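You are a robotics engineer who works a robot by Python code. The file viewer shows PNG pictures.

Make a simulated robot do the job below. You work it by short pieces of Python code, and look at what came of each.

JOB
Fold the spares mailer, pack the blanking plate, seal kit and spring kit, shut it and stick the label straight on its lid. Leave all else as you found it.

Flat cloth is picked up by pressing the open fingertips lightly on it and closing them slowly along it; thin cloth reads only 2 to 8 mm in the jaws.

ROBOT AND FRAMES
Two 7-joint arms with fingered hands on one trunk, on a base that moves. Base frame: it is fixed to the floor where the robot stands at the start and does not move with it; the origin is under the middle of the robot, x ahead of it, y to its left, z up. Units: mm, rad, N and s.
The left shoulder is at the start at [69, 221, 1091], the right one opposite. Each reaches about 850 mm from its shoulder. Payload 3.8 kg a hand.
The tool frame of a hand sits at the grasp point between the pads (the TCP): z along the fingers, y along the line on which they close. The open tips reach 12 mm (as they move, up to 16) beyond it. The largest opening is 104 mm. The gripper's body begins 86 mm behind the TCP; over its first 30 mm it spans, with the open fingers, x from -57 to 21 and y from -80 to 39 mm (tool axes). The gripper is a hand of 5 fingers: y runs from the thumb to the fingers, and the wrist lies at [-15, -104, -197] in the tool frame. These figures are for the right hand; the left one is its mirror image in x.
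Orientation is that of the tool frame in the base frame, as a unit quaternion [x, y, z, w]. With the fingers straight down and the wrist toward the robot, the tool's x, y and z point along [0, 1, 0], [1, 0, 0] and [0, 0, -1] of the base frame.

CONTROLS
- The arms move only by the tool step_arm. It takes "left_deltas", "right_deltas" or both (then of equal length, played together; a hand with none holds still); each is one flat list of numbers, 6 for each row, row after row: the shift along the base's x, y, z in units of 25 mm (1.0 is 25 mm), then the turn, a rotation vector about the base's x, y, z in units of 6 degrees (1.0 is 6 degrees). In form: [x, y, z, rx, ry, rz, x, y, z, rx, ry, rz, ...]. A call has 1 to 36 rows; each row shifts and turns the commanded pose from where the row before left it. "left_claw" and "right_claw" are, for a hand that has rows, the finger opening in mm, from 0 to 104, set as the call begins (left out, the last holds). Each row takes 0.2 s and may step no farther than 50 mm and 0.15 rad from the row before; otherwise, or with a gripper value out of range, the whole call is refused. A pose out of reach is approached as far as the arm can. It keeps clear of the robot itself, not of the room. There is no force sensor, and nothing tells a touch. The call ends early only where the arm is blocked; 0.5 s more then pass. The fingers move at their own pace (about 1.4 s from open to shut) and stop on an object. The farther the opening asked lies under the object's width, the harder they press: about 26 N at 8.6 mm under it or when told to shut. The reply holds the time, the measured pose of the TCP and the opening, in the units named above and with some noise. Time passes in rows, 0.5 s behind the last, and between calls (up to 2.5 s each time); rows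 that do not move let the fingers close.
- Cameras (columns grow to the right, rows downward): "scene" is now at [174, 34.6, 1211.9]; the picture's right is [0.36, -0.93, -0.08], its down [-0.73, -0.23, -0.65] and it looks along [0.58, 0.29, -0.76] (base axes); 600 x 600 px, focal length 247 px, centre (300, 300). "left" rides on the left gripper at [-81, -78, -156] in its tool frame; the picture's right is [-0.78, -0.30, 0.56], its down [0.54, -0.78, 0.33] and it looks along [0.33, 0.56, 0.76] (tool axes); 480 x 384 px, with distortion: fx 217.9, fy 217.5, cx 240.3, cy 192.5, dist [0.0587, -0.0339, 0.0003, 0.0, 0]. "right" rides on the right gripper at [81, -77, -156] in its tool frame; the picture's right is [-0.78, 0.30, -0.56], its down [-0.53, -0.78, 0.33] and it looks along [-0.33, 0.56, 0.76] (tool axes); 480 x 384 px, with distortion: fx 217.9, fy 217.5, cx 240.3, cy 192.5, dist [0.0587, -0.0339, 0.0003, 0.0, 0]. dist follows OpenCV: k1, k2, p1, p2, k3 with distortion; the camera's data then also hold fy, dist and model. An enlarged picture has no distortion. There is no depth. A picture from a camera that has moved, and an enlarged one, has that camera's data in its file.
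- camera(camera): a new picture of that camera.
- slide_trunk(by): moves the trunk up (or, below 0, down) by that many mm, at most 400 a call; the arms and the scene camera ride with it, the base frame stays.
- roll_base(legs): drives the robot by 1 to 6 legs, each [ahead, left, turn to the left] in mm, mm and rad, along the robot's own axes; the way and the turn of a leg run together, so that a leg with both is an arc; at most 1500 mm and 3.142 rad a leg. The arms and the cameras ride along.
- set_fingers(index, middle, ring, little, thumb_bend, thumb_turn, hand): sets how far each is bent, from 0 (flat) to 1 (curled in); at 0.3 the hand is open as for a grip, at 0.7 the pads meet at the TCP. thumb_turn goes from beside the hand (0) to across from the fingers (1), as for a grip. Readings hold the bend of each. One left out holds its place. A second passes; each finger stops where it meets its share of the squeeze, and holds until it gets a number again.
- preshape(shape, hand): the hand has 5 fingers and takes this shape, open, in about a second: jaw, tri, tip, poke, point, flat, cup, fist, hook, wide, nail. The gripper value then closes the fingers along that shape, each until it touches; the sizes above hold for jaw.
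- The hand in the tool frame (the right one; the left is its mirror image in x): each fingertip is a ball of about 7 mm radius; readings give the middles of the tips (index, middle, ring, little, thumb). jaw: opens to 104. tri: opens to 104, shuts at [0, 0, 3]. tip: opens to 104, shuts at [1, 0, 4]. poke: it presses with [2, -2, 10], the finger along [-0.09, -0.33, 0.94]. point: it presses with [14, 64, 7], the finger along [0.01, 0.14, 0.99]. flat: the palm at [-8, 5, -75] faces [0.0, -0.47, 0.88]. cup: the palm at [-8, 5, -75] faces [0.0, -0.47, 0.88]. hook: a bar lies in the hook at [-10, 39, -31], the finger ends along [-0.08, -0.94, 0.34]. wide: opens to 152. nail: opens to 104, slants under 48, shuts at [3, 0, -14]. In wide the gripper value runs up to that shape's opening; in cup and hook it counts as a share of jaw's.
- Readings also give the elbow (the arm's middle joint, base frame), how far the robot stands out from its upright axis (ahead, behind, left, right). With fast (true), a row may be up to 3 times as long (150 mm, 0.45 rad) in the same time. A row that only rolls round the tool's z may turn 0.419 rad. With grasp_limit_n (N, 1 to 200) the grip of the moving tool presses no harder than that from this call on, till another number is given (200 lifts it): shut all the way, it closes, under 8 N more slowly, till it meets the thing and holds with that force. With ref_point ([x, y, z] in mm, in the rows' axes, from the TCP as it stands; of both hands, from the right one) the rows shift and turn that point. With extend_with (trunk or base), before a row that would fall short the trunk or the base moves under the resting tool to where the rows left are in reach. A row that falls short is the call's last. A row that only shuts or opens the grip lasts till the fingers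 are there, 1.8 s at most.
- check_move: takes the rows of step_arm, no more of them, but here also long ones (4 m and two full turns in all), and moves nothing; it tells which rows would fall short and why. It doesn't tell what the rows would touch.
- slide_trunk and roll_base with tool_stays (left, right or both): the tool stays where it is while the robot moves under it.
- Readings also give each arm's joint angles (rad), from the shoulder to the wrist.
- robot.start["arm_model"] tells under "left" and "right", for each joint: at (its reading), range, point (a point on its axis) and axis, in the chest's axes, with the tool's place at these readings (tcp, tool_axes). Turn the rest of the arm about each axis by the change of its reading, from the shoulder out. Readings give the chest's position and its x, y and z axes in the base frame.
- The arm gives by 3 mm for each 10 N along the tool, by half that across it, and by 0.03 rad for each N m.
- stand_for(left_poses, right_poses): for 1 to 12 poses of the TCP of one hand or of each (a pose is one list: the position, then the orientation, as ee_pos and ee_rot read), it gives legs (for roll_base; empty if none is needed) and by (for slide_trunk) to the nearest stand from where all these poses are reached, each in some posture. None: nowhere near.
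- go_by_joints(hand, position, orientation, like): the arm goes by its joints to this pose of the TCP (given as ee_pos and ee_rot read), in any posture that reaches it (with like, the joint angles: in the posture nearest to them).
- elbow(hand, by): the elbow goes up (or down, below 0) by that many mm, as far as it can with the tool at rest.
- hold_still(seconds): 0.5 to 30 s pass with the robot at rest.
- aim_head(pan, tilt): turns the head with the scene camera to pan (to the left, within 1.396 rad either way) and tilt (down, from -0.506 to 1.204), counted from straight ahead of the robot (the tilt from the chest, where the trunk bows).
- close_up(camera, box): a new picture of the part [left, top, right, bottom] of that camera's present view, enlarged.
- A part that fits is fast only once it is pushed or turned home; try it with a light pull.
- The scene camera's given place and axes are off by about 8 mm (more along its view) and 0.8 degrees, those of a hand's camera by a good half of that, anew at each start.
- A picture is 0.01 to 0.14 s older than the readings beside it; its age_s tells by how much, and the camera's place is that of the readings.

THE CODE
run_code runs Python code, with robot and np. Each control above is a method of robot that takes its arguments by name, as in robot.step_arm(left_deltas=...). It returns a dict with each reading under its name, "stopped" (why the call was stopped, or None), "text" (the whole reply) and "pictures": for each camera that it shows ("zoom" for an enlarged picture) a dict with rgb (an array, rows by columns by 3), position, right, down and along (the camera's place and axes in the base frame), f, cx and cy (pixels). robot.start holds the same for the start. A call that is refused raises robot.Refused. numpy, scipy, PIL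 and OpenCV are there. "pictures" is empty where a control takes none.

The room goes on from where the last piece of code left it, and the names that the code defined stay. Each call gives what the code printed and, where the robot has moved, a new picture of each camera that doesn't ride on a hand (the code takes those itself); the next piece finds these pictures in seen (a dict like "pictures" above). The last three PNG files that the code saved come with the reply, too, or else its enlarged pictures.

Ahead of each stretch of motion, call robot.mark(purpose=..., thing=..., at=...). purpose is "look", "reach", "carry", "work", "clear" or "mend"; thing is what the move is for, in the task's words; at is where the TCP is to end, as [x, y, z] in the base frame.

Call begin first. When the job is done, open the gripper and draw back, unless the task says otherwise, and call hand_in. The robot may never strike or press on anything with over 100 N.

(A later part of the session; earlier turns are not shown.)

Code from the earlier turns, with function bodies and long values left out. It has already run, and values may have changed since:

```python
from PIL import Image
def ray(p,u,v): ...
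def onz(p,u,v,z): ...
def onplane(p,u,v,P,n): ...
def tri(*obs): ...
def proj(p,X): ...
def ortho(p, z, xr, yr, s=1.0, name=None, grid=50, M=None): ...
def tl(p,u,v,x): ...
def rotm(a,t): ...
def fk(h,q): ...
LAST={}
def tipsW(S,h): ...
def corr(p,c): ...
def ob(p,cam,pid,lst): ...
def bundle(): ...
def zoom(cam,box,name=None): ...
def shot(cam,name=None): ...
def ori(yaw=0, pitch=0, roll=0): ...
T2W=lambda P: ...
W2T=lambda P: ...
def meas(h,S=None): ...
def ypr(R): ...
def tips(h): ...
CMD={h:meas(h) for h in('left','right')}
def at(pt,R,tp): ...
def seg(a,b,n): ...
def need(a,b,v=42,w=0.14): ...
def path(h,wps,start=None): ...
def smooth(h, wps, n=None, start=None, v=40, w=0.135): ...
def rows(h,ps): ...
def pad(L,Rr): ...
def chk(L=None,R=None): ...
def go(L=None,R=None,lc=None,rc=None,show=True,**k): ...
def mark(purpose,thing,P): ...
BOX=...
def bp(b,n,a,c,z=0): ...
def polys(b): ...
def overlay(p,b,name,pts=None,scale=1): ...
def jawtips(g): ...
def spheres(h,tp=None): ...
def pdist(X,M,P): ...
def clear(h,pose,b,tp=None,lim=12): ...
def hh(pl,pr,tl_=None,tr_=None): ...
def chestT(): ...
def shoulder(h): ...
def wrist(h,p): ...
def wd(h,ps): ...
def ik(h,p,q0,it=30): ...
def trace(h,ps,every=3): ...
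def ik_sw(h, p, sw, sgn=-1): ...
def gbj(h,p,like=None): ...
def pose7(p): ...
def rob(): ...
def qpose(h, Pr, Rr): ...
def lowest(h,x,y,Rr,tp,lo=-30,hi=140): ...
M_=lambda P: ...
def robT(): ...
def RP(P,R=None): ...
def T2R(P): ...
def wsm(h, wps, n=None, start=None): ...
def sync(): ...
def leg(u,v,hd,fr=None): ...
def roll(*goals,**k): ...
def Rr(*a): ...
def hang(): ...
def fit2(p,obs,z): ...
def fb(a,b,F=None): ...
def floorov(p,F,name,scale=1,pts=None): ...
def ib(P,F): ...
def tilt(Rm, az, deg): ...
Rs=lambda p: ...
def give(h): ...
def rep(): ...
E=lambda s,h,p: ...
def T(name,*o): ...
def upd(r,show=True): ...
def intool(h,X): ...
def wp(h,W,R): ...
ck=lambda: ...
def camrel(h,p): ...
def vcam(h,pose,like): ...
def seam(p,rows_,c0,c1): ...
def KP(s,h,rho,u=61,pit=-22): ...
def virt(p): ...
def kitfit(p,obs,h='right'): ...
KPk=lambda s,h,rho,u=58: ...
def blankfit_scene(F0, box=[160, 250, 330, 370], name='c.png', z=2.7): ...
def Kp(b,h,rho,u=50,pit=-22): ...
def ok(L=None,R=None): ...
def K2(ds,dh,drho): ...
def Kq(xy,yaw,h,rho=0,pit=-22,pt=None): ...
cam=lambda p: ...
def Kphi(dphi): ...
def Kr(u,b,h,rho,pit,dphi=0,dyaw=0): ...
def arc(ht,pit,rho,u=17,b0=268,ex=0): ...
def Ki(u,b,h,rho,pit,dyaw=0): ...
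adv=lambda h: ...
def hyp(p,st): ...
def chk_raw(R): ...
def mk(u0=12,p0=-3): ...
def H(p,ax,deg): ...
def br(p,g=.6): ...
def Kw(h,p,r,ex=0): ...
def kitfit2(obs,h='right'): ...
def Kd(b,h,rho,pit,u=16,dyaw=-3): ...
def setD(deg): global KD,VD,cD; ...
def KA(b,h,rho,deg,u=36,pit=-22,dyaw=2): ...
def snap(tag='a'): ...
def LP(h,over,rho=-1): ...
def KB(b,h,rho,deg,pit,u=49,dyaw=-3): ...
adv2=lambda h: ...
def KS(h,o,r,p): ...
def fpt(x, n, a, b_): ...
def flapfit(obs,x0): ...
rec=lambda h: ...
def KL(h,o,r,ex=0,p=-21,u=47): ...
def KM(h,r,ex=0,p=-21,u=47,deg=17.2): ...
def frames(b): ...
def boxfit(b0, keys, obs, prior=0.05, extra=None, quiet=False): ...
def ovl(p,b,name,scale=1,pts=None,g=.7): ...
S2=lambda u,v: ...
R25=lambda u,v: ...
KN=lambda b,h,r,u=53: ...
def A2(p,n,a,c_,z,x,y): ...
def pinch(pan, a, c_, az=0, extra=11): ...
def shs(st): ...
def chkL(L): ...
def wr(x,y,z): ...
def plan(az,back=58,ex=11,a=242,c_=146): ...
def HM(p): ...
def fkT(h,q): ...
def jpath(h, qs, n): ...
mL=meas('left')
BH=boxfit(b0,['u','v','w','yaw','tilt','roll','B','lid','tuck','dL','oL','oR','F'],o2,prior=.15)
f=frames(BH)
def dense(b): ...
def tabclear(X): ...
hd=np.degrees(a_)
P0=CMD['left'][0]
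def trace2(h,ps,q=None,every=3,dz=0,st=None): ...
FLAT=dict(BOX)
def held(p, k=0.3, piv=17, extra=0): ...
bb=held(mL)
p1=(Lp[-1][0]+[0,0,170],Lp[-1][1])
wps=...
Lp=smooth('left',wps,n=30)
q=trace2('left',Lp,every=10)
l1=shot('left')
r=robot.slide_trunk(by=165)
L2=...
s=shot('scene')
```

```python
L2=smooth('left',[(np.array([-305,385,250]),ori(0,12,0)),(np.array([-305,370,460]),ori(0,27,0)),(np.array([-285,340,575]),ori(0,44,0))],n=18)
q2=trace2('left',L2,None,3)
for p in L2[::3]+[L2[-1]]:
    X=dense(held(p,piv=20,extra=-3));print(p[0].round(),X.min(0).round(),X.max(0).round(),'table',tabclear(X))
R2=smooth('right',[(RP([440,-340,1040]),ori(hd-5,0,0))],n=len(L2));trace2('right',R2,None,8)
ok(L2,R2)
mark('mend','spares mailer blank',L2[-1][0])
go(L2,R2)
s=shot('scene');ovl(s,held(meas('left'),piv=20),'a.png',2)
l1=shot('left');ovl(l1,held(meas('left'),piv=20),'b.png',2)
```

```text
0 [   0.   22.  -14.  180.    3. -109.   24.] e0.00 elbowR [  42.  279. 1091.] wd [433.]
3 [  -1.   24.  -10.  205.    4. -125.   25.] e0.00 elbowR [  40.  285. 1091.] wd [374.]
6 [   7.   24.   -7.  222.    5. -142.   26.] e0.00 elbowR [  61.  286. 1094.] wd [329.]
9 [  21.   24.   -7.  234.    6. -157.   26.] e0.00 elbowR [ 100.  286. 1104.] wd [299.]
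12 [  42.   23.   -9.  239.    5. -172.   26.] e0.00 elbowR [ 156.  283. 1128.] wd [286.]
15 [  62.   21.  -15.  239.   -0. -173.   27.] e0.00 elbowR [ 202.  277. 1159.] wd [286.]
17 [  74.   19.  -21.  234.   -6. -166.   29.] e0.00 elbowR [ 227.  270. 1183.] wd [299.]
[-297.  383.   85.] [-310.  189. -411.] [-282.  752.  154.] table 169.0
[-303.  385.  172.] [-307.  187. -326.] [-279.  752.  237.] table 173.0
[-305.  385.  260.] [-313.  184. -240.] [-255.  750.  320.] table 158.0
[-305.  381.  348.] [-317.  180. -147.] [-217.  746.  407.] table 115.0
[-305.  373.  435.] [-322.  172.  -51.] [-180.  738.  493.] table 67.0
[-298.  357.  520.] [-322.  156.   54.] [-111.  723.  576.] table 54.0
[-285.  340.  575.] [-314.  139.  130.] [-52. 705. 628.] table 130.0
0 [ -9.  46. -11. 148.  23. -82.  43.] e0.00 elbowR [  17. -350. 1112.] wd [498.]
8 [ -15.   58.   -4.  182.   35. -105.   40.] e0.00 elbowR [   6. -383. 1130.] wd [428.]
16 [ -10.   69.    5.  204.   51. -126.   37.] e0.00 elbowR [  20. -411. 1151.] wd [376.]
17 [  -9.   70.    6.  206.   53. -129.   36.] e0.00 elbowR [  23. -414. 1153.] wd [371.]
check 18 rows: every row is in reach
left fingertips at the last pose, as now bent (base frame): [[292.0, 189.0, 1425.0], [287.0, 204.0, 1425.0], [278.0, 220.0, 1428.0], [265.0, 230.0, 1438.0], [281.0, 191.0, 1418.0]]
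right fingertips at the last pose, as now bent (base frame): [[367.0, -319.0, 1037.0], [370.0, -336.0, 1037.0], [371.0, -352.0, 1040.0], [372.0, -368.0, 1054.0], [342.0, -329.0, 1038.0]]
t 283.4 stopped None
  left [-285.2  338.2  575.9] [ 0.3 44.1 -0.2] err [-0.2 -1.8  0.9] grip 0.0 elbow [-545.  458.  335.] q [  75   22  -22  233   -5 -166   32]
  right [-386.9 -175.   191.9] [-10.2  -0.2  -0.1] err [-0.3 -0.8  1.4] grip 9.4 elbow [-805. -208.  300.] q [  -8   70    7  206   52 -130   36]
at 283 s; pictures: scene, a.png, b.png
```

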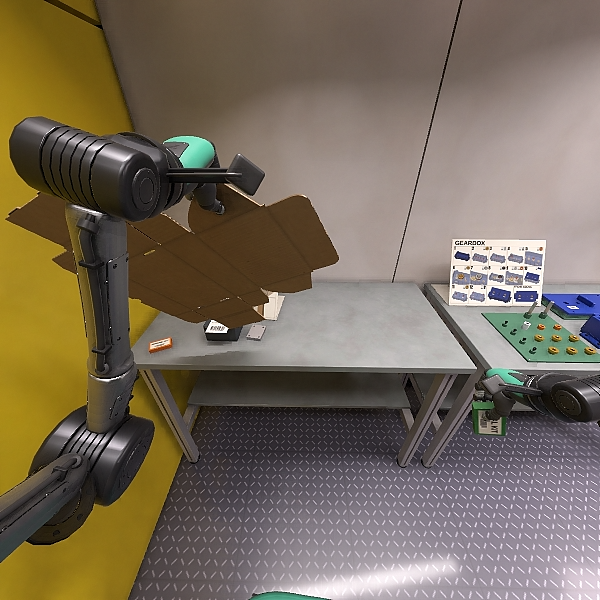

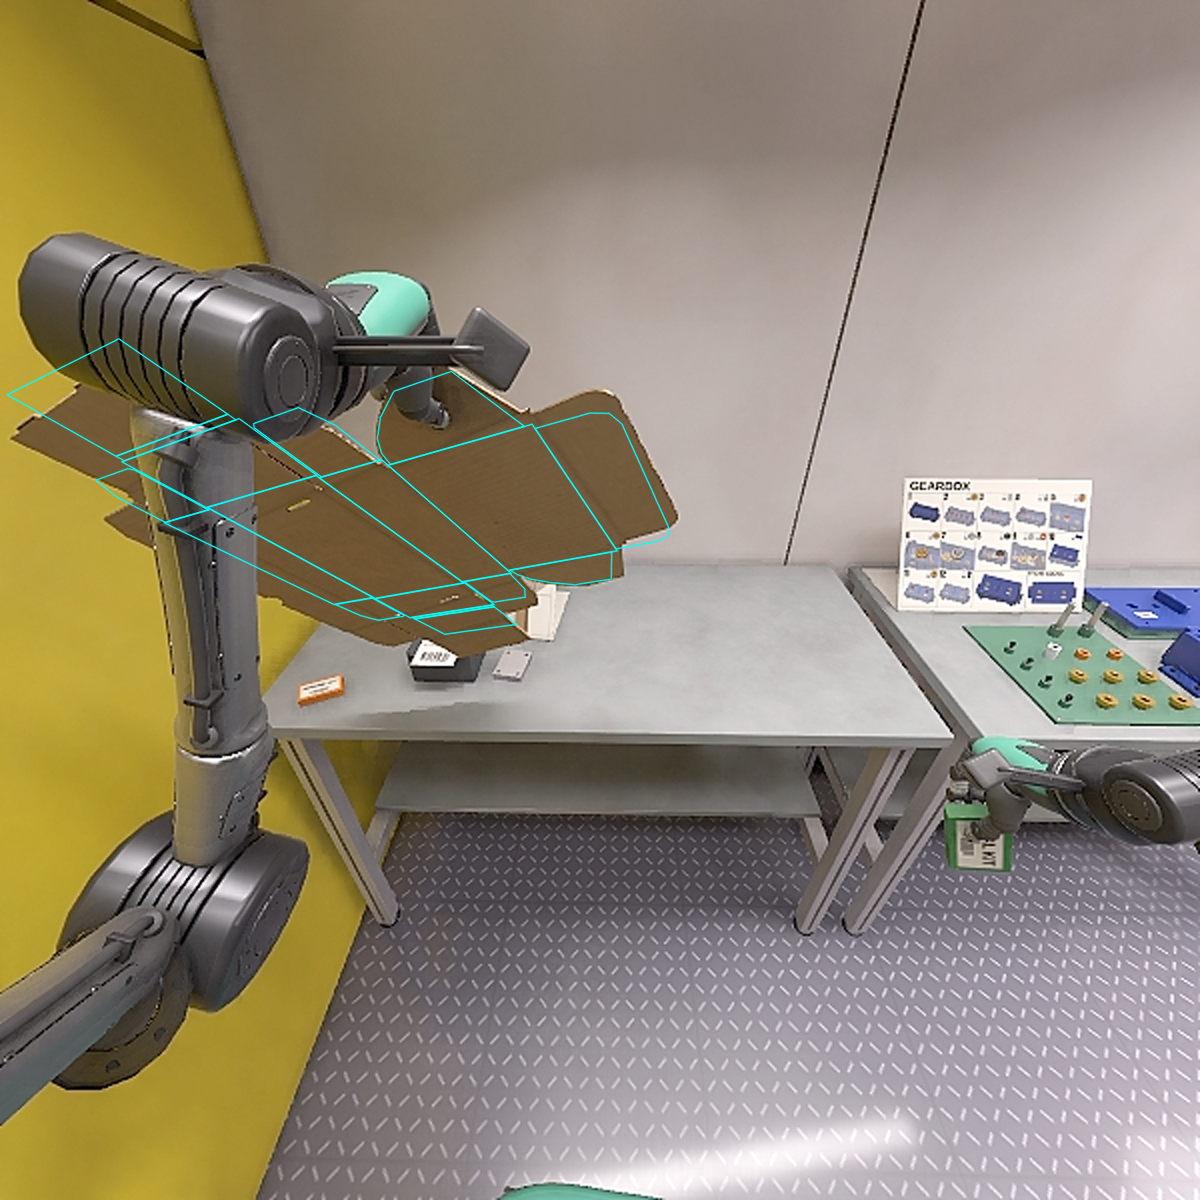

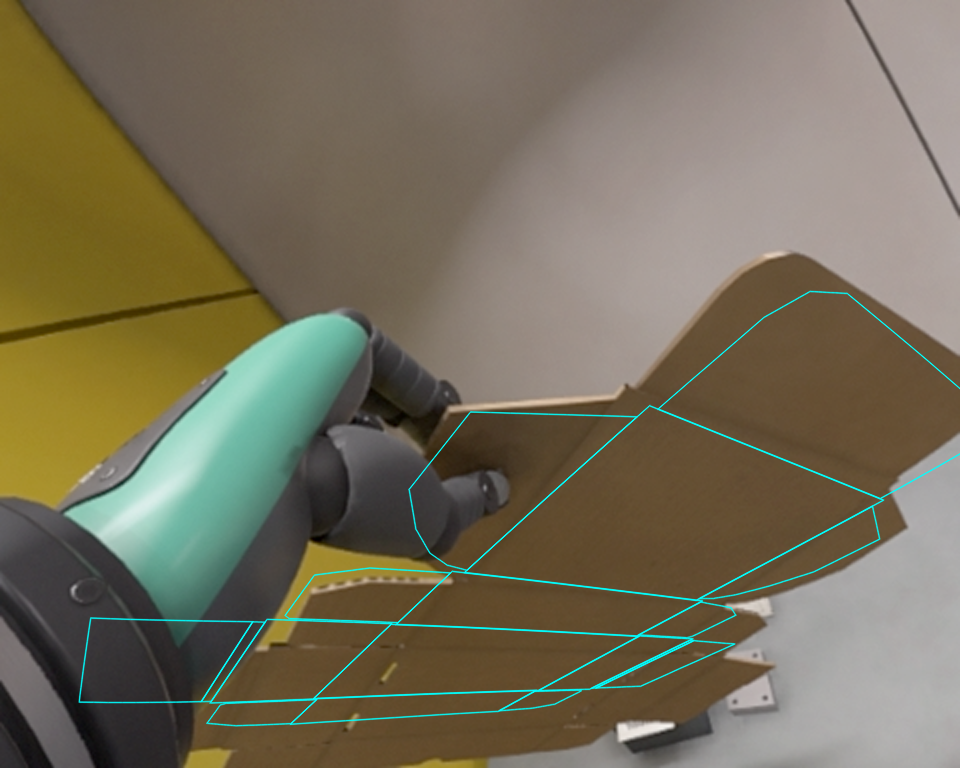

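```python
o=[];z=1.3
for n,a,c_,x,y in[('tuck',368,83,613,393),('tuck',368,-83,678,518),('lid',299,107.5,527,411),('dL',268,173.5,455,368),('iL',-70,274,12,438),('eFL',-133,186.5,105,519),('iR',70,-274,531,638),('iR',-70,-274,450,654),('dR',268,-173.5,623,575),('eBR',133,-186.5,536,602)]: A2(s,n,a,c_,0,x,y)
for n,a,c_,x,y in[('dL',268,173.5,447,409),('lid',299,107.5,627,386),('dR',268,-173.5,906,526),('eBR',133,-186.5,766,623),('iR',70,-274,775,666),('tuck',368,83,790,256)]: A2(l1,n,a,c_,0,x,y)
b0=held(meas('left'),piv=24)
BG=boxfit(b0,['u','v','w','yaw','tilt','roll','B','lid','tuck','dL','oL','oR','F'],o,prior=.1)
mL=meas('left');f=frames(BG)
print('TCP on flap',(np.linalg.inv(f['dL'])@np.r_[mL[0],1])[:3].round(1))
np.set_printoptions(precision=2,suppress=True)
for n in('dL','lid','base'): print(n,(mL[1].T@f[n][:3,:3]).round(2).tolist())
print('base normal',f['base'][:3,2],'lid dir',f['base'][:3,0]);X=dense(BG);print(X.min(0),X.max(0),X[X[:,2].argmin()])
np.set_printoptions(precision=1,suppress=True)
ovl(s,BG,'a.png',2)
```

```text
Traceback (most recent call last):
  File "code195", line 6, in <module>
    BG=boxfit(b0,['u','v','w','yaw','tilt','roll','B','lid','tuck','dL','oL','oR','F'],o,prior=.1)
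  File "code159", line 15, in boxfit
    x0=np.array([b0[k] for k in keys],float)
                 ~~^^^
KeyError: 'roll'
at 283 s; pictures: none, as the robot has not moved
```

```python
FLAT['roll']=0.;b0=held(meas('left'),piv=24)
BG=boxfit(b0,['u','v','w','yaw','tilt','roll','B','lid','tuck','dL','oL','oR','F'],o,prior=.1)
mL=meas('left');f=frames(BG)
print('TCP on flap',(np.linalg.inv(f['dL'])@np.r_[mL[0],1])[:3].round(1))
for n in('dL','lid','base'): print(n,(mL[1].T@f[n][:3,:3]).round(2).tolist())
print('base normal',f['base'][:3,2].round(2).tolist(),'lid dir',f['base'][:3,0].round(2).tolist());X=dense(BG);print(X.min(0),X.max(0),X[X[:,2].argmin()])
ovl(s,BG,'a.png',2)
```

```text
{'u': -2.9, 'v': 5.1, 'w': 12.2, 'yaw': -0.3, 'tilt': 3.6, 'roll': -1.7, 'B': -1.0, 'lid': 0.2, 'tuck': -4.6, 'dL': 3.8, 'oL': 4.8, 'oR': 2.3, 'F': 11.2}
res [2.3 3.7 0.5 7.1 0.1 0.3 0.7 5.1 0.7 1.4 1.4 1.  1.5 0.4 0.7 1.1]
TCP on flap [241.1 144.3   1.5]
dL [[-0.91, 0.4, -0.09], [0.17, 0.18, -0.97], [-0.37, -0.9, -0.23]]
lid [[-0.91, 0.4, -0.06], [0.17, 0.24, -0.96], [-0.37, -0.88, -0.29]]
base [[-0.91, 0.4, -0.05], [0.15, 0.24, -0.96], [-0.38, -0.88, -0.28]]
base normal [-0.88, -0.05, -0.47] lid dir [-0.15, -0.91, 0.38]
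[-327.3  131.   121.6] [-57.  696.6 609.5] [-57.  452.5 121.6]
at 283 s; pictures: a.png
```

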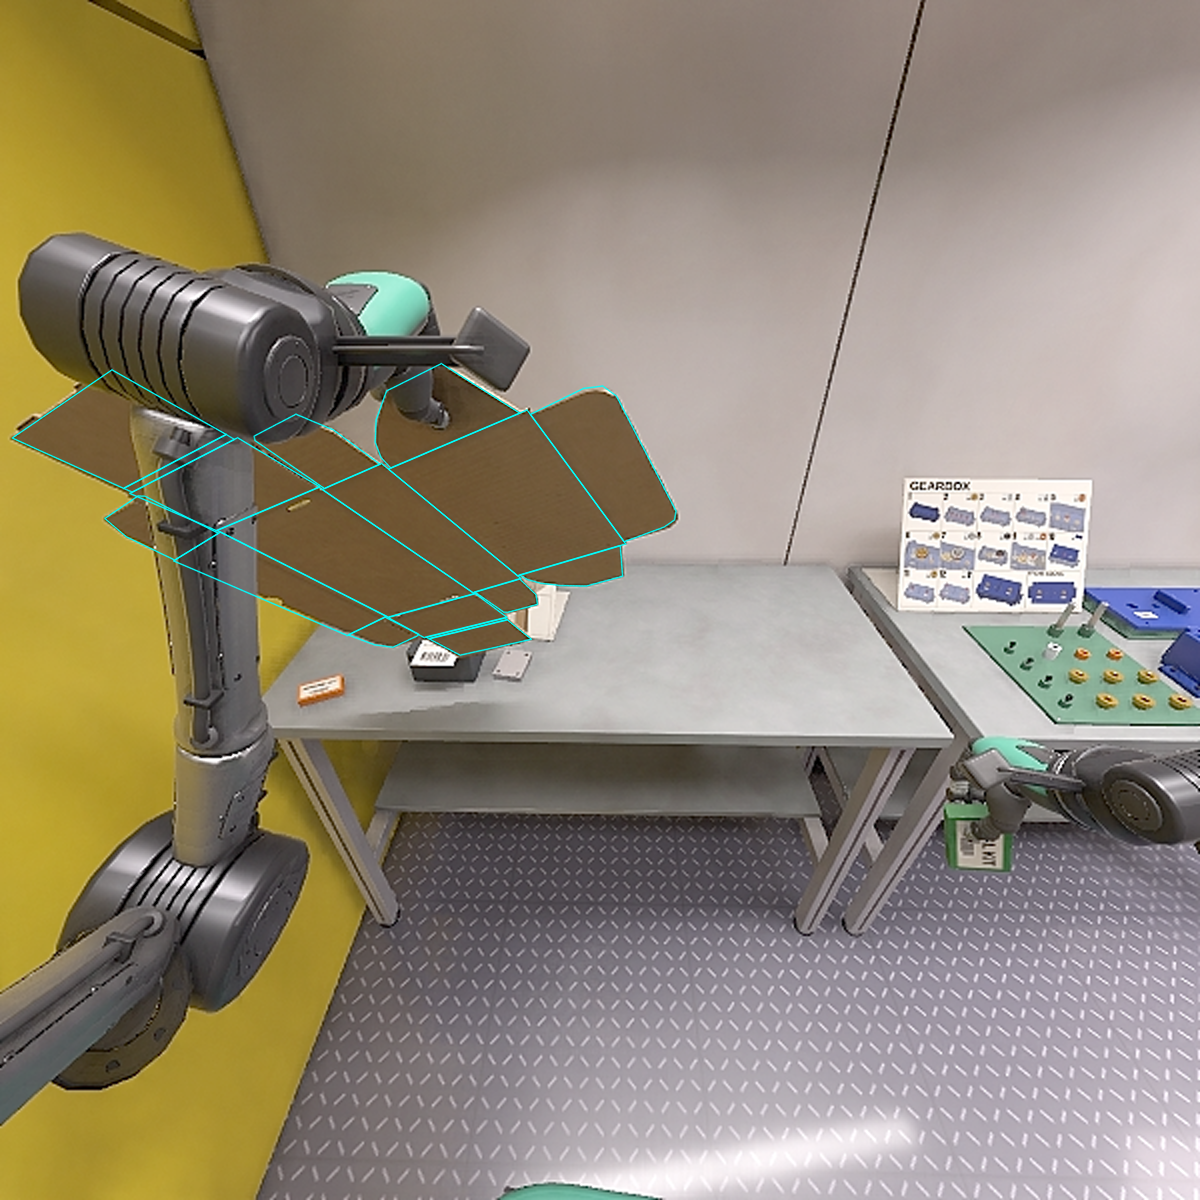

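```python
def unhyp(p,st):
    # pose that p (riding with the robot) takes at stance st
    o,a=robT();t=np.radians(st[2])-a;Rz=rotm([0,0,1],t);return (np.array([st[0],st[1],0])+Rz@(p[0]-np.r_[o[:2],0]),Rz@p[1])
def lay(start):
    return smooth('left',[(np.array([-20,-130,380]),ori(8,60,0)),(np.array([-20,-160,200]),ori(10,55,0)),(np.array([-20,-165,80]),ori(10,40,0)),(np.array([-5,-165,38]),ori(10,20,0))],start=start,n=26)
for st in[(-600,-150,-10),(-560,-200,-10),(-560,-250,0),(-540,-120,-20)]:
    p0=unhyp(CMD['left'],st);pr_=unhyp(CMD['right'],st);Lp=lay(p0);print(st,'L',p0[0].round(),'R',pr_[0].round())
    trace2('left',Lp,None,8,0,st);print('  ',chkL([hyp(p,st) for p in Lp])[:150])
```

```text
(-600, -150, -10) L [-79. -58. 575.] R [-226. -561.  190.]
0 [  67.   23.  -27.  233.  -14. -157.   37.] e0.00 elbowR [ 212.  278. 1169.] wd [301.]
8 [  29.   19.  -60.  196. -105. -105.  106.] e0.00 elbowR [ 119.  258. 1105.] wd [396.]
16 [  24.   11.  -71.  147. -135. -104.  157.] e0.00 elbowR [ 102.  232. 1097.] wd [499.]
24 [ 34.  -3. -56. 111. -90. -88. 136.] e0.00 elbowR [ 132.  195. 1109.] wd [559.]
25 [ 37.  -4. -53. 107. -79. -88. 126.] e0.00 elbowR [ 143.  191. 1115.] wd [563.]
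   every row is in reach
(-560, -200, -10) L [ -39. -108.  575.] R [-186. -611.  190.]
0 [  64.   24.  -25.  236.  -12. -157.   36.] e0.00 elbowR [ 206.  282. 1165.] wd [291.]
8 [   8.   27.  -51.  216. -106.  -99.  104.] e0.00 elbowR [  60.  282. 1094.] wd [346.]
16 [   2.   19.  -61.  170. -138.  -97.  153.] e0.00 elbowR [  43.  259. 1087.] wd [455.]
24 [ 12.   8. -49. 140. -87. -87. 125.] e0.00 elbowR [  74.  227. 1089.] wd [513.]
25 [ 16.   6. -47. 138. -75. -89. 115.] e0.00 elbowR [  85.  225. 1092.] wd [517.]
   every row is in reach
(-560, -250, 0) L [-63. -69. 575.] R [-120. -590.  190.]
0 [  65.   23.  -26.  235.  -11. -156.   36.] e0.00 elbowR [ 209.  279. 1166.] wd [296.]
8 [ 12.  23. -49. 212. -92. -83.  95.] e0.00 elbowR [  71.  271. 1093.] wd [356.]
16 [   2.   14.  -57.  168. -141.  -76.  152.] e0.00 elbowR [  43.  243. 1085.] wd [459.]
24 [ 15.   2. -48. 134. -83. -72. 111.] e0.00 elbowR [  82.  210. 1091.] wd [523.]
25 [ 20.   1. -46. 131. -69. -76. 100.] e0.00 elbowR [  95.  208. 1095.] wd [528.]
   every row is in reach
(-540, -120, -20) L [ -11. -120.  575.] R [-243. -590.  190.]
0 [  64.   24.  -27.  238.  -15. -159.   37.] e0.00 elbowR [ 206.  282. 1165.] wd [288.]
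8 [  14.   30.  -65.  216. -119. -129.  110.] e0.00 elbowR [  74.  289. 1098.] wd [346.]
16 [   9.   22.  -75.  168. -135. -128.  155.] e0.00 elbowR [  60.  262. 1090.] wd [460.]
24 [  14.   11.  -60.  141.  -89. -111.  143.] e0.00 elbowR [  78.  234. 1091.] wd [511.]
25 [  17.   10.  -57.  140.  -79. -110.  135.] e0.00 elbowR [  86.  232. 1092.] wd [513.]
   every row is in reach
at 283 s; pictures: scene
```

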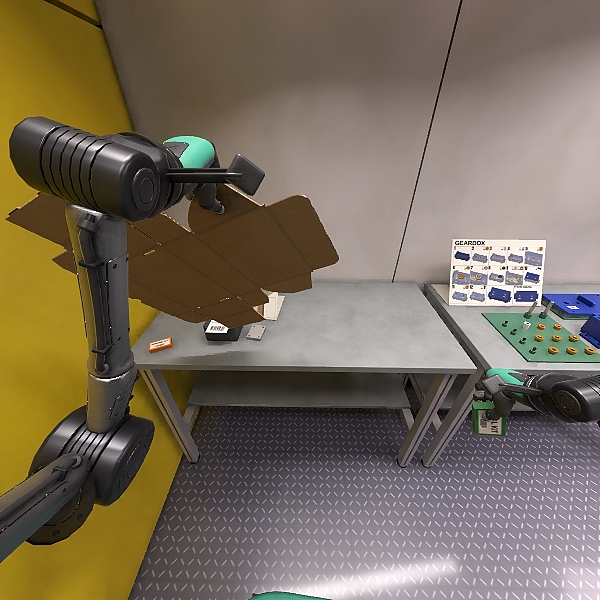

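```python
st=(-560,-190,-8)
MG=HM(meas('left'))
def heldG(p):
    b=dict(BG);b['M']=HM(p)@np.linalg.inv(MG)@BG['M'];return b
for t in np.linspace(0,1,6):
    s_=np.array([-796,202.6,-4.9])*(1-t)+np.array(st)*t;X=dense(heldG(unhyp(CMD['left'],s_)));k=X[:,0]>100
    print(s_.round(),X[X[:,2].argmin()].round(),'max v beyond u100',X[k,1].max().round() if k.any() else None)
mark('carry','spares mailer blank',unhyp(CMD['left'],st)[0])
r=roll(st);print(r['text'].split('\n')[-1])
r=robot.aim_head(pan=0.3,tilt=0.85);upd(r,False)
s=shot('scene');ovl(s,heldG(meas('left')),'a.png',2)
```

```text
[-796.  203.   -5.] [-58. 456. 121.] max v beyond u100 None
[-749.  124.   -6.] [ -8. 369. 121.] max v beyond u100 None
[-702.   46.   -6.] [ 42. 283. 121.] max v beyond u100 None
[-654.  -33.   -7.] [ 91. 196. 121.] max v beyond u100 None
[-607. -111.   -7.] [141. 110. 121.] max v beyond u100 224.0
[-560. -190.   -8.] [191.  23. 121.] max v beyond u100 182.0
t 286.0 stopped None
  left [-42.1 -86.4 574.4] [-3.  44.3  0.3] err [0. 0. 0.] grip 0.0 elbow [-301.   50.  336.] q [  74   22  -22  234   -6 -166   32]
  right [-171.3 -594.4  189.8] [-13.3  -0.3  -0.1] err [0. 0. 0.] grip 9.8 elbow [-596. -606.  301.] q [  -8   70    7  206   52 -130   36]
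robot [-562.7 -198.1] -7.4 [516.0, 344.0, 363.0, 487.0]
head pan, tilt: [0.099, 0.6]
at 287 s; pictures: scene, a.png
```

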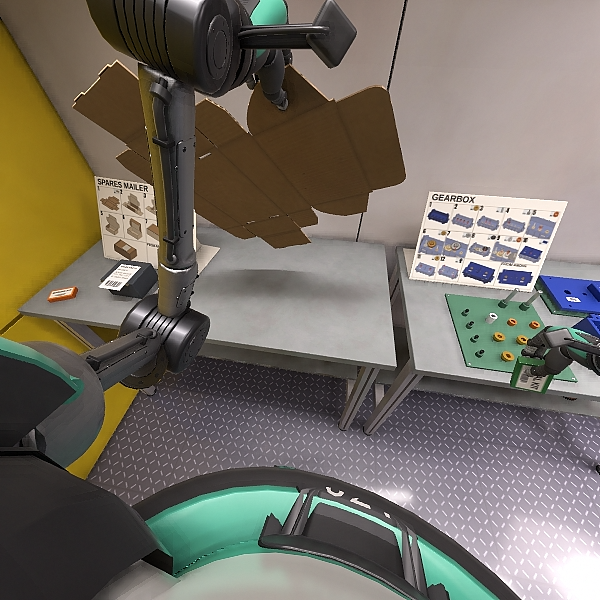

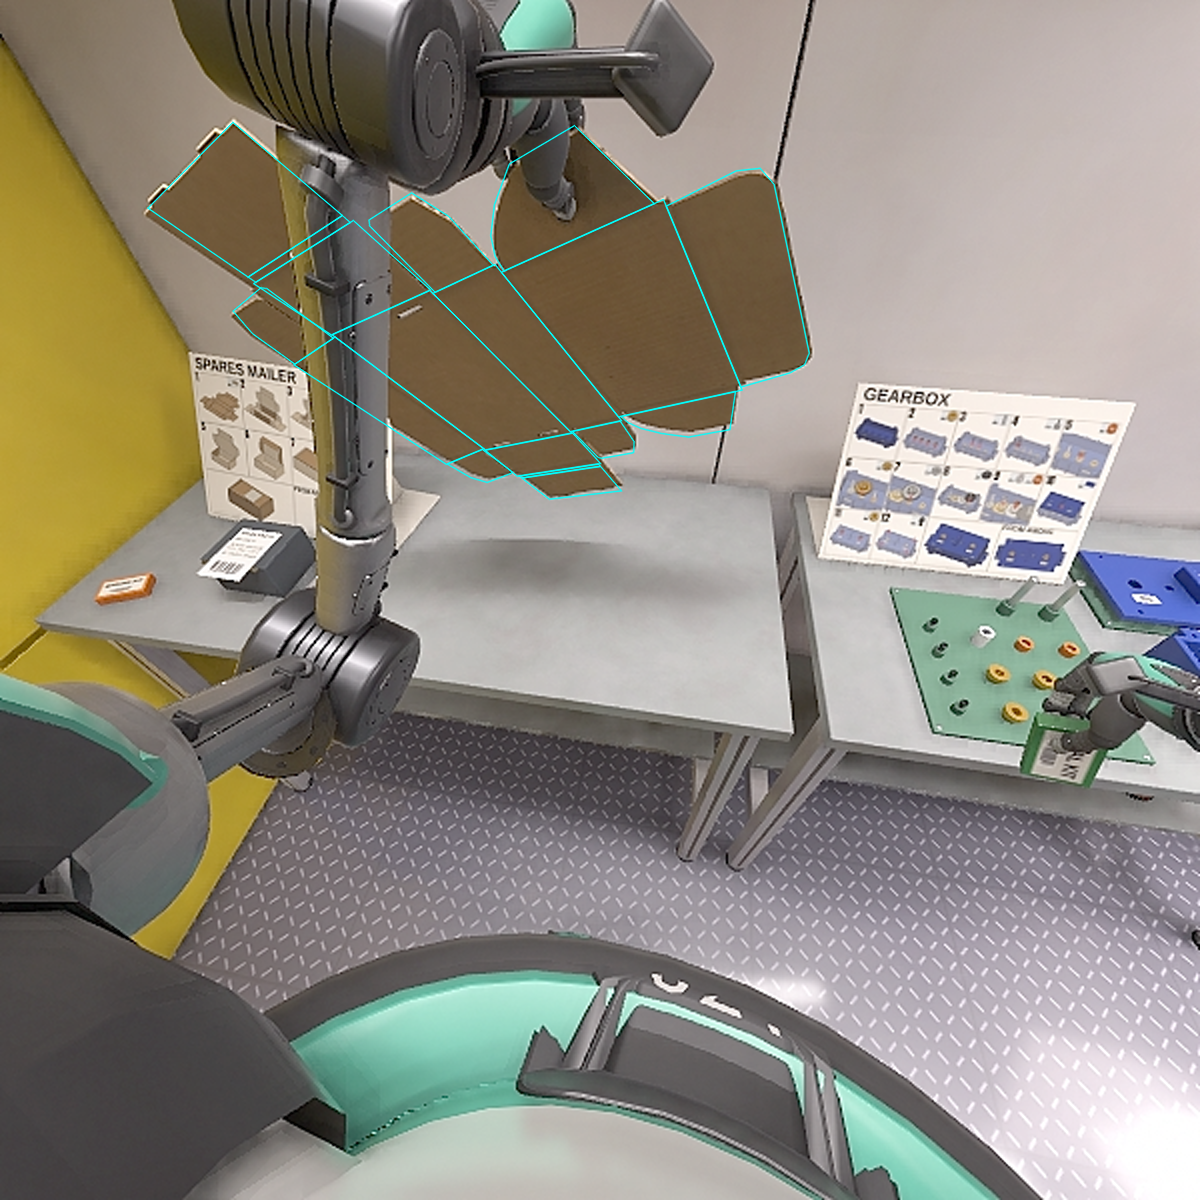

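```python
Lp=smooth('left',[(np.array([-15,-125,400]),ori(10,60,0)),(np.array([-10,-160,190]),ori(12,56,0))],n=16)
ok(Lp);mark('carry','spares mailer blank',[10,-165,38])
go(Lp)
s=shot('scene');Image.fromarray(br(s)['rgb']).resize((1200,1200),Image.BICUBIC).save('a.png')
l1=shot('left');Image.fromarray(br(l1)['rgb']).resize((960,768),Image.BICUBIC).save('b.png')
```

```text
check 16 rows: every row is in reach
left fingertips at the last pose, as now bent (base frame): [[712.0, -191.0, 1042.0], [703.0, -177.0, 1040.0], [690.0, -164.0, 1043.0], [676.0, -157.0, 1052.0], [703.0, -189.0, 1033.0]]
t 290.9 stopped None
  left [ -11.5 -157.4  190.8] [11.9 56.2 -0.1] err [-1.5  2.6  0.8] grip 0.0 elbow [-444.   62.  244.] q [  16   23  -76  161 -136 -109  161]
  right [-172.3 -591.4  191.1] [-13.2  -0.1  -0.2] err [-1.   3.   1.3] grip 9.9 elbow [-593. -605.  301.] q [  -8   70    7  206   52 -130   36]
at 291 s; pictures: scene, a.png, b.png
```

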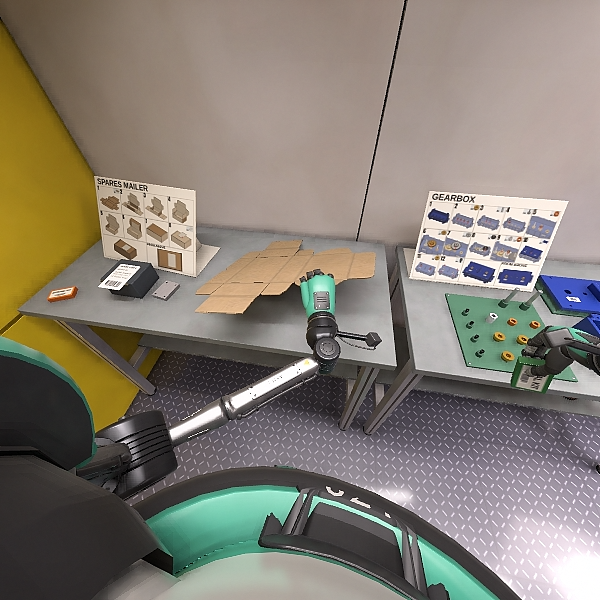

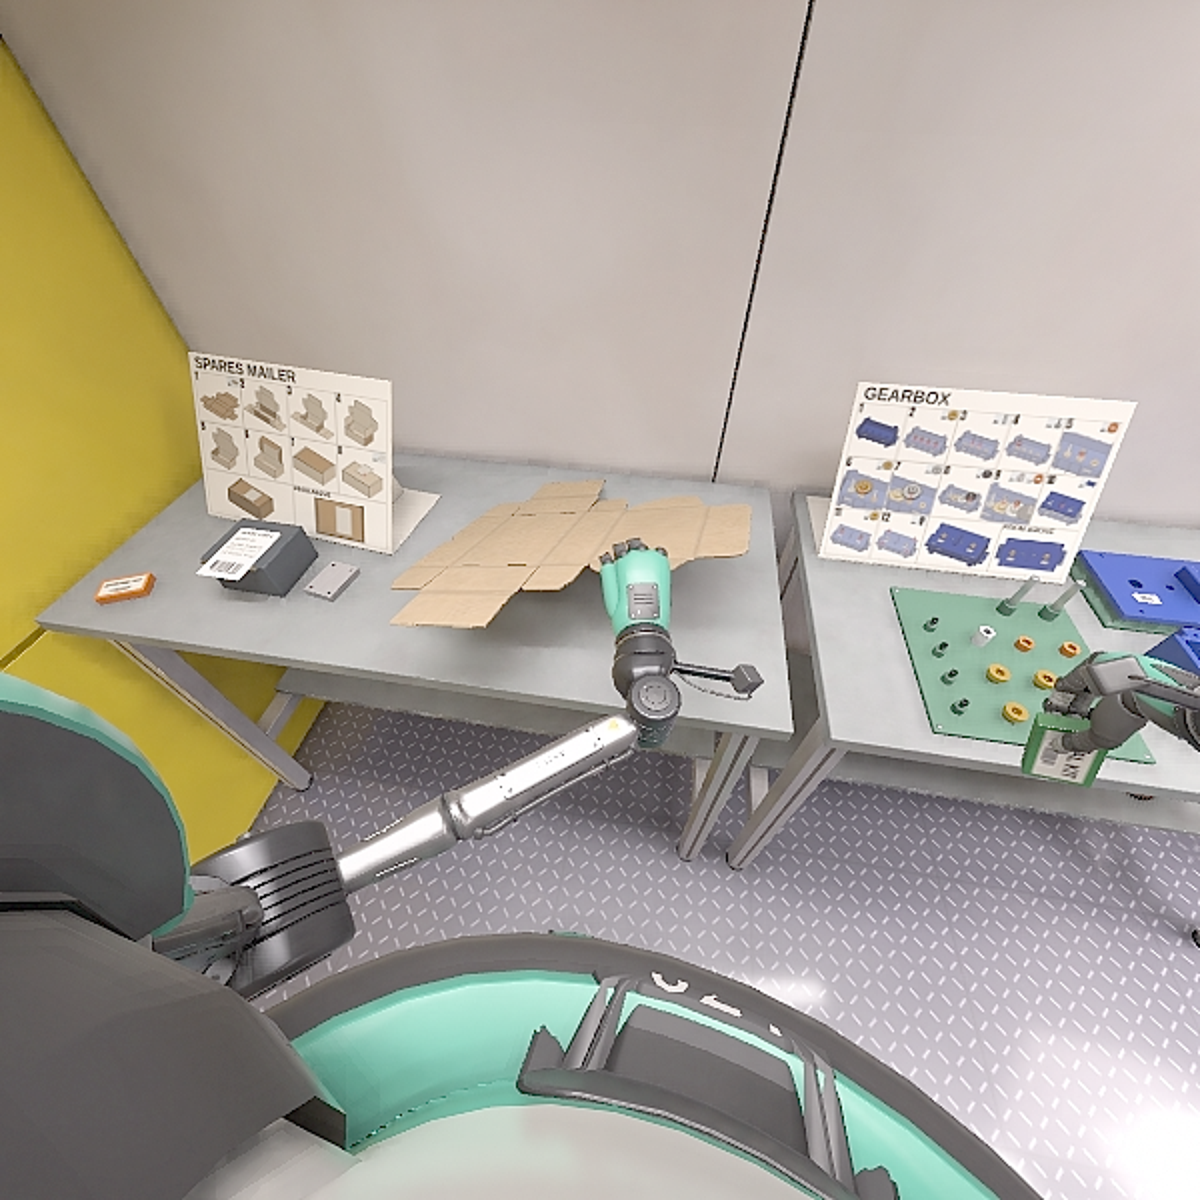

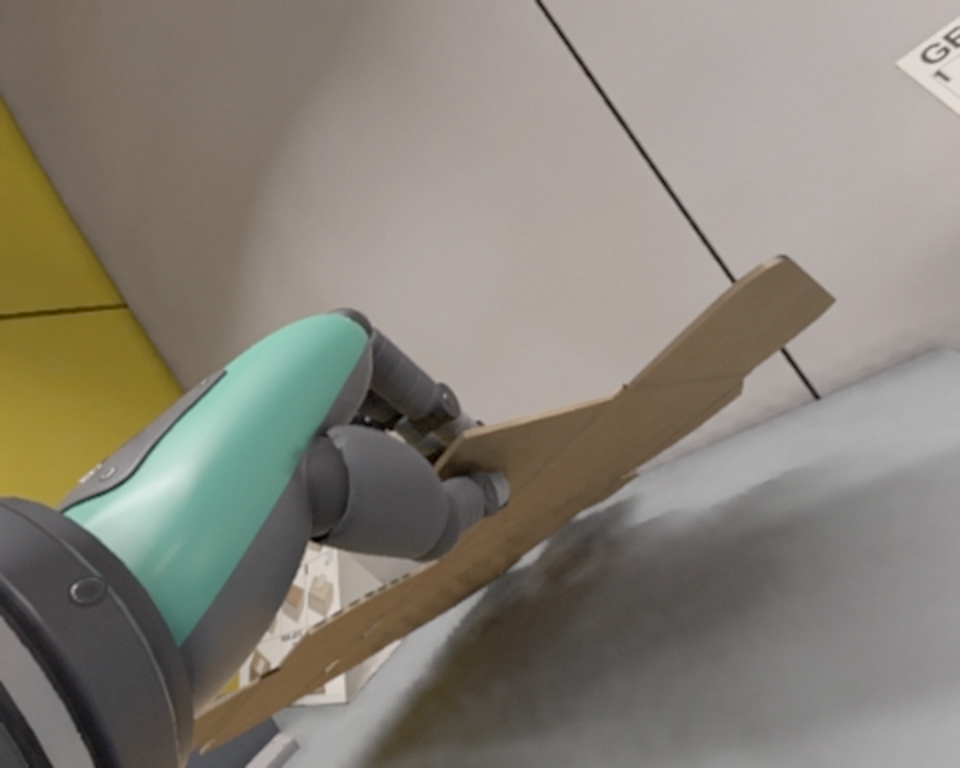

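```python
Lp=smooth('left',[(np.array([-5,-172,110]),ori(18,45,0)),(np.array([10,-178,58]),ori(24,30,0)),(np.array([25,-175,42]),ori(28,15,0))],n=16)
trace2('left',Lp,None,5);ok(Lp)
go(Lp)
s=zoom('scene',[170,200,410,380]);Image.fromarray(br(s,.8)['rgb']).resize((1200,1200),Image.BICUBIC).save('a.png')
l1=shot('left');Image.fromarray(br(l1)['rgb']).resize((960,768),Image.BICUBIC).save('b.png')
print(np.round(LAST['left_fingertips'],1))
```

```text
0 [  18.   19.  -76.  154. -135. -110.  162.] e0.00 elbowR [  80.  258. 1093.] wd [487.]
5 [  23.    4.  -72.  129. -126. -112.  163.] e0.00 elbowR [  97.  215. 1095.] wd [531.]
10 [  33.   -8.  -60.  109. -107. -111.  155.] e0.00 elbowR [ 125.  181. 1109.] wd [562.]
15 [  44.  -15.  -46.   98.  -82. -111.  137.] e0.00 elbowR [ 155.  167. 1127.] wd [575.]
check 16 rows: every row is in reach
left fingertips at the last pose, as now bent (base frame): [[749.0, -192.0, 890.0], [736.0, -181.0, 891.0], [723.0, -172.0, 894.0], [712.0, -162.0, 907.0], [737.0, -197.0, 888.0]]
t 294.6 stopped None
  left [  22.8 -172.4   49.1] [27.6 16.1  0.7] err [-2.2  2.6  7.1] grip 0.0 elbow [-365.  -22.  285.] q [  51   -1  -72  101  -61 -122  147]
  right [-173.2 -592.3  191.9] [-13.2  -0.   -0.2] err [-1.9  2.   2.1] grip 9.7 elbow [-592. -604.  302.] q [  -8   70    7  206   52 -130   36]
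[[ -5.   -0.1   2.9]
 [ 11.4   4.5   3.9]
 [ 28.1   6.3   0. ]
 [ 42.5   3.4 -11.7]
 [  1.3 -10.7   2.2]]
at 295 s; pictures: scene, a.png, b.png
```

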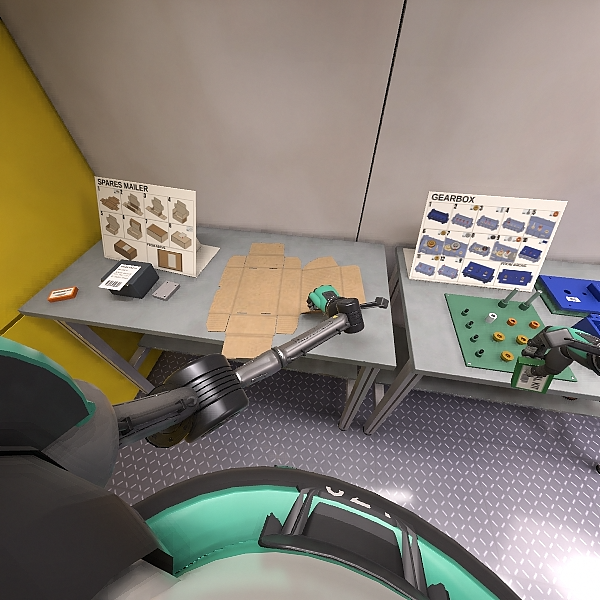

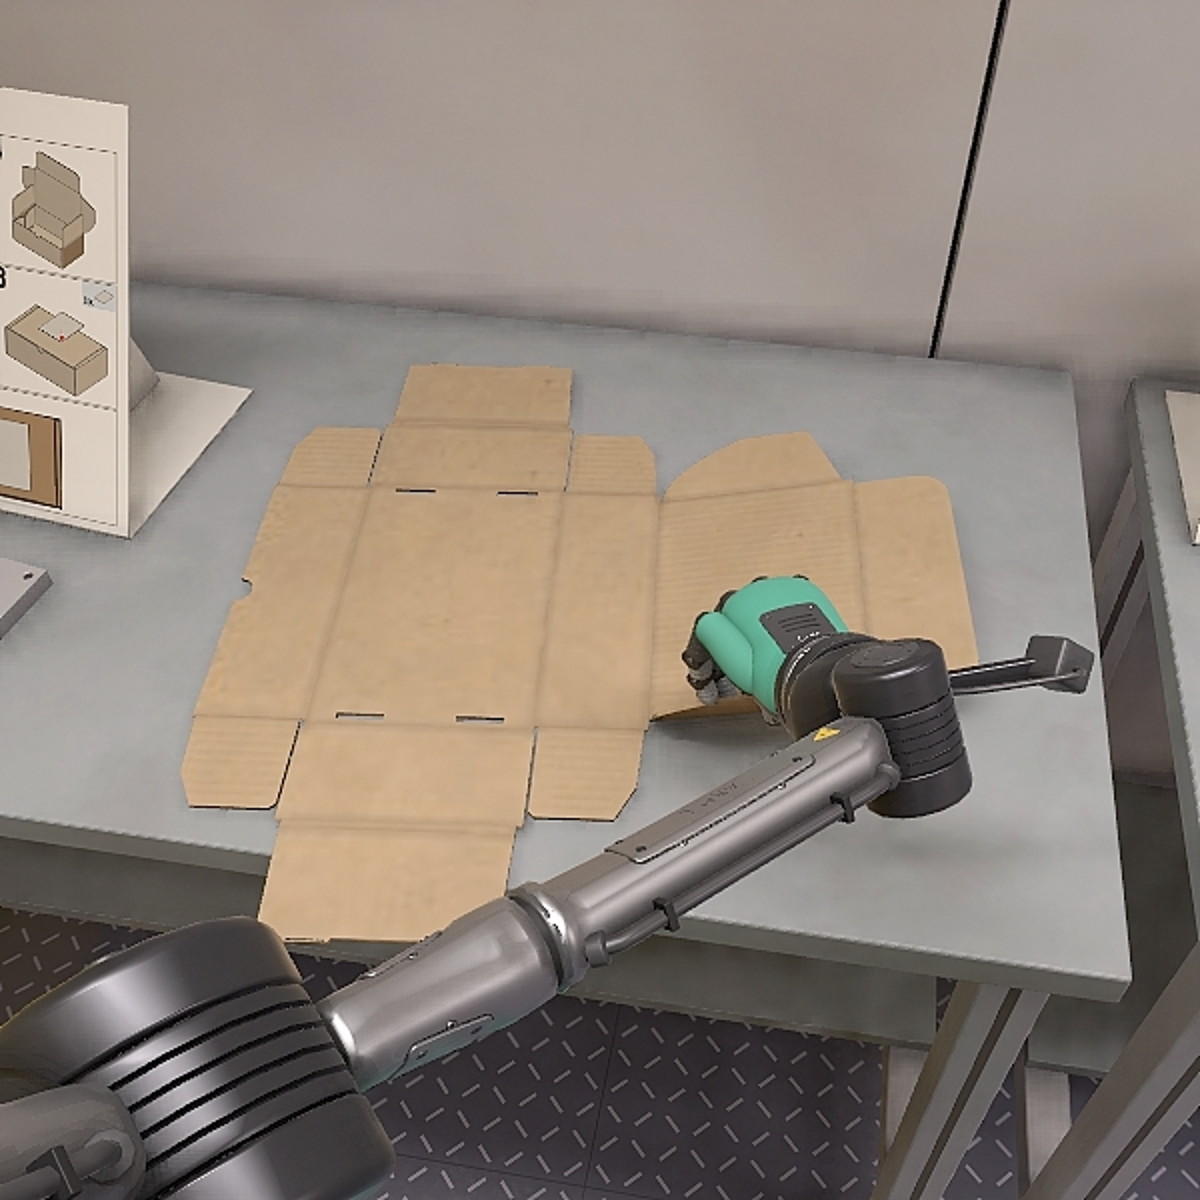

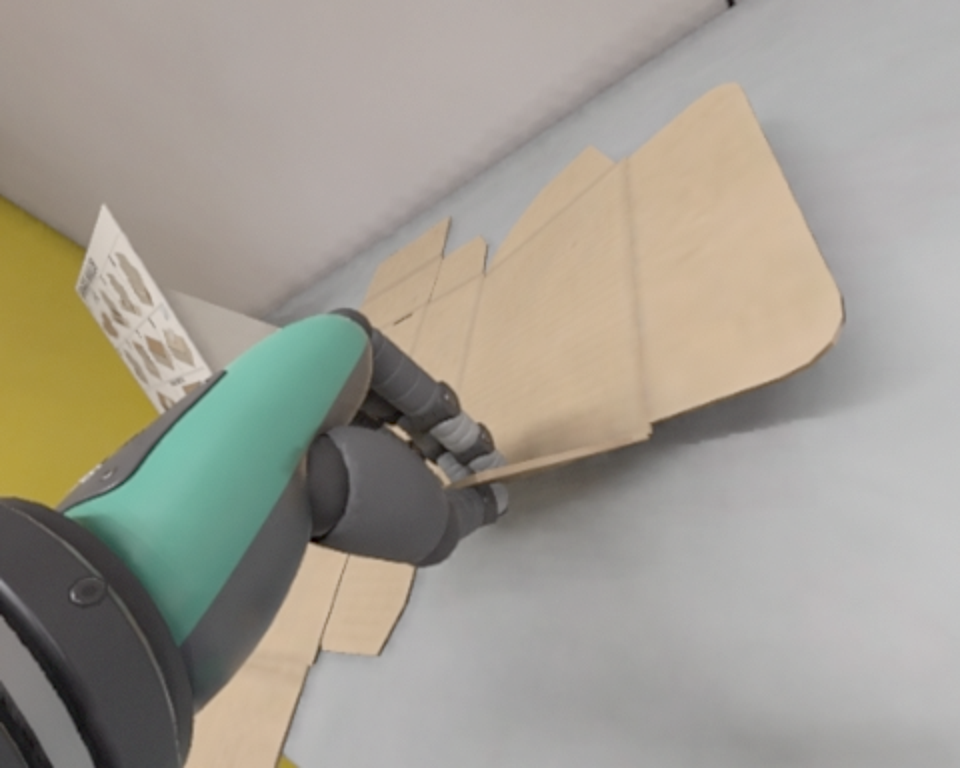

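```python
o=[];z=1.3
for n,a,c_,x,y in[('base',-76,119,370,485),('base',76,119,563,494),('base',76,-119,536,727),('base',-76,-119,302,720),('iL',-70,274,410,366),('iL',70,274,572,368),('F',-151,115.5,277,486),('F',-151,-115.5,193,715),('lid',152,107.5,661,500),('lid',152,-107.5,650,719),('lid',299,107.5,853,481),('dL',268,173.5,808,432),('tuck',362,97,940,479),('eBR',133,-186.5,615,820),('eFR',-133,-186.5,188,805)]: A2(s,n,a,c_,z,x,y)
for n,a,c_,x,y in[('lid',299,-107.5,651,433),('lid',299,107.5,626,160),('dL',268,173.5,590,147),('dR',268,-173.5,447,484),('iL',70,274,451,217),('eBR',133,-186.5,380,653)]: A2(l1,n,a,c_,z,x,y)
b0=dict(BOX);b0.update(u=130,v=60,yaw=-85,dR=50,lid=10,w=1.4,roll=0)
B1=boxfit(b0,['u','v','yaw','B','lid','tuck','dR','dL','oL','roll','w'],o,prior=.1)
mL=meas('left');f=frames(B1);print('TCP on flap',(np.linalg.inv(f['dR'])@np.r_[mL[0],1])[:3].round(1),(mL[1].T@f['dR'][:3,:3]).round(2).tolist())
ovl(s,B1,'a.png',2,g=.8);ovl(l1,B1,'b.png',2)
```

```text
{'u': 112.3, 'v': 70.0, 'yaw': -82.6, 'B': -1.0, 'lid': 11.6, 'tuck': 0.6, 'dR': 55.9, 'dL': -0.9, 'oL': 1.0, 'roll': -0.4, 'w': 1.9}
res [ 1.   2.4  1.5  1.5  1.   0.7  0.4  0.2  1.4  0.4  0.5  0.4  0.7  0.5  0.3  1.4  0.5  0.2 15.9  0.6  1.8]
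TCP on flap [ 236.4 -141.6    7.8] [[-0.92, -0.35, -0.19], [-0.27, 0.22, 0.94], [-0.28, 0.91, -0.3]]
at 295 s; pictures: a.png, b.png
```

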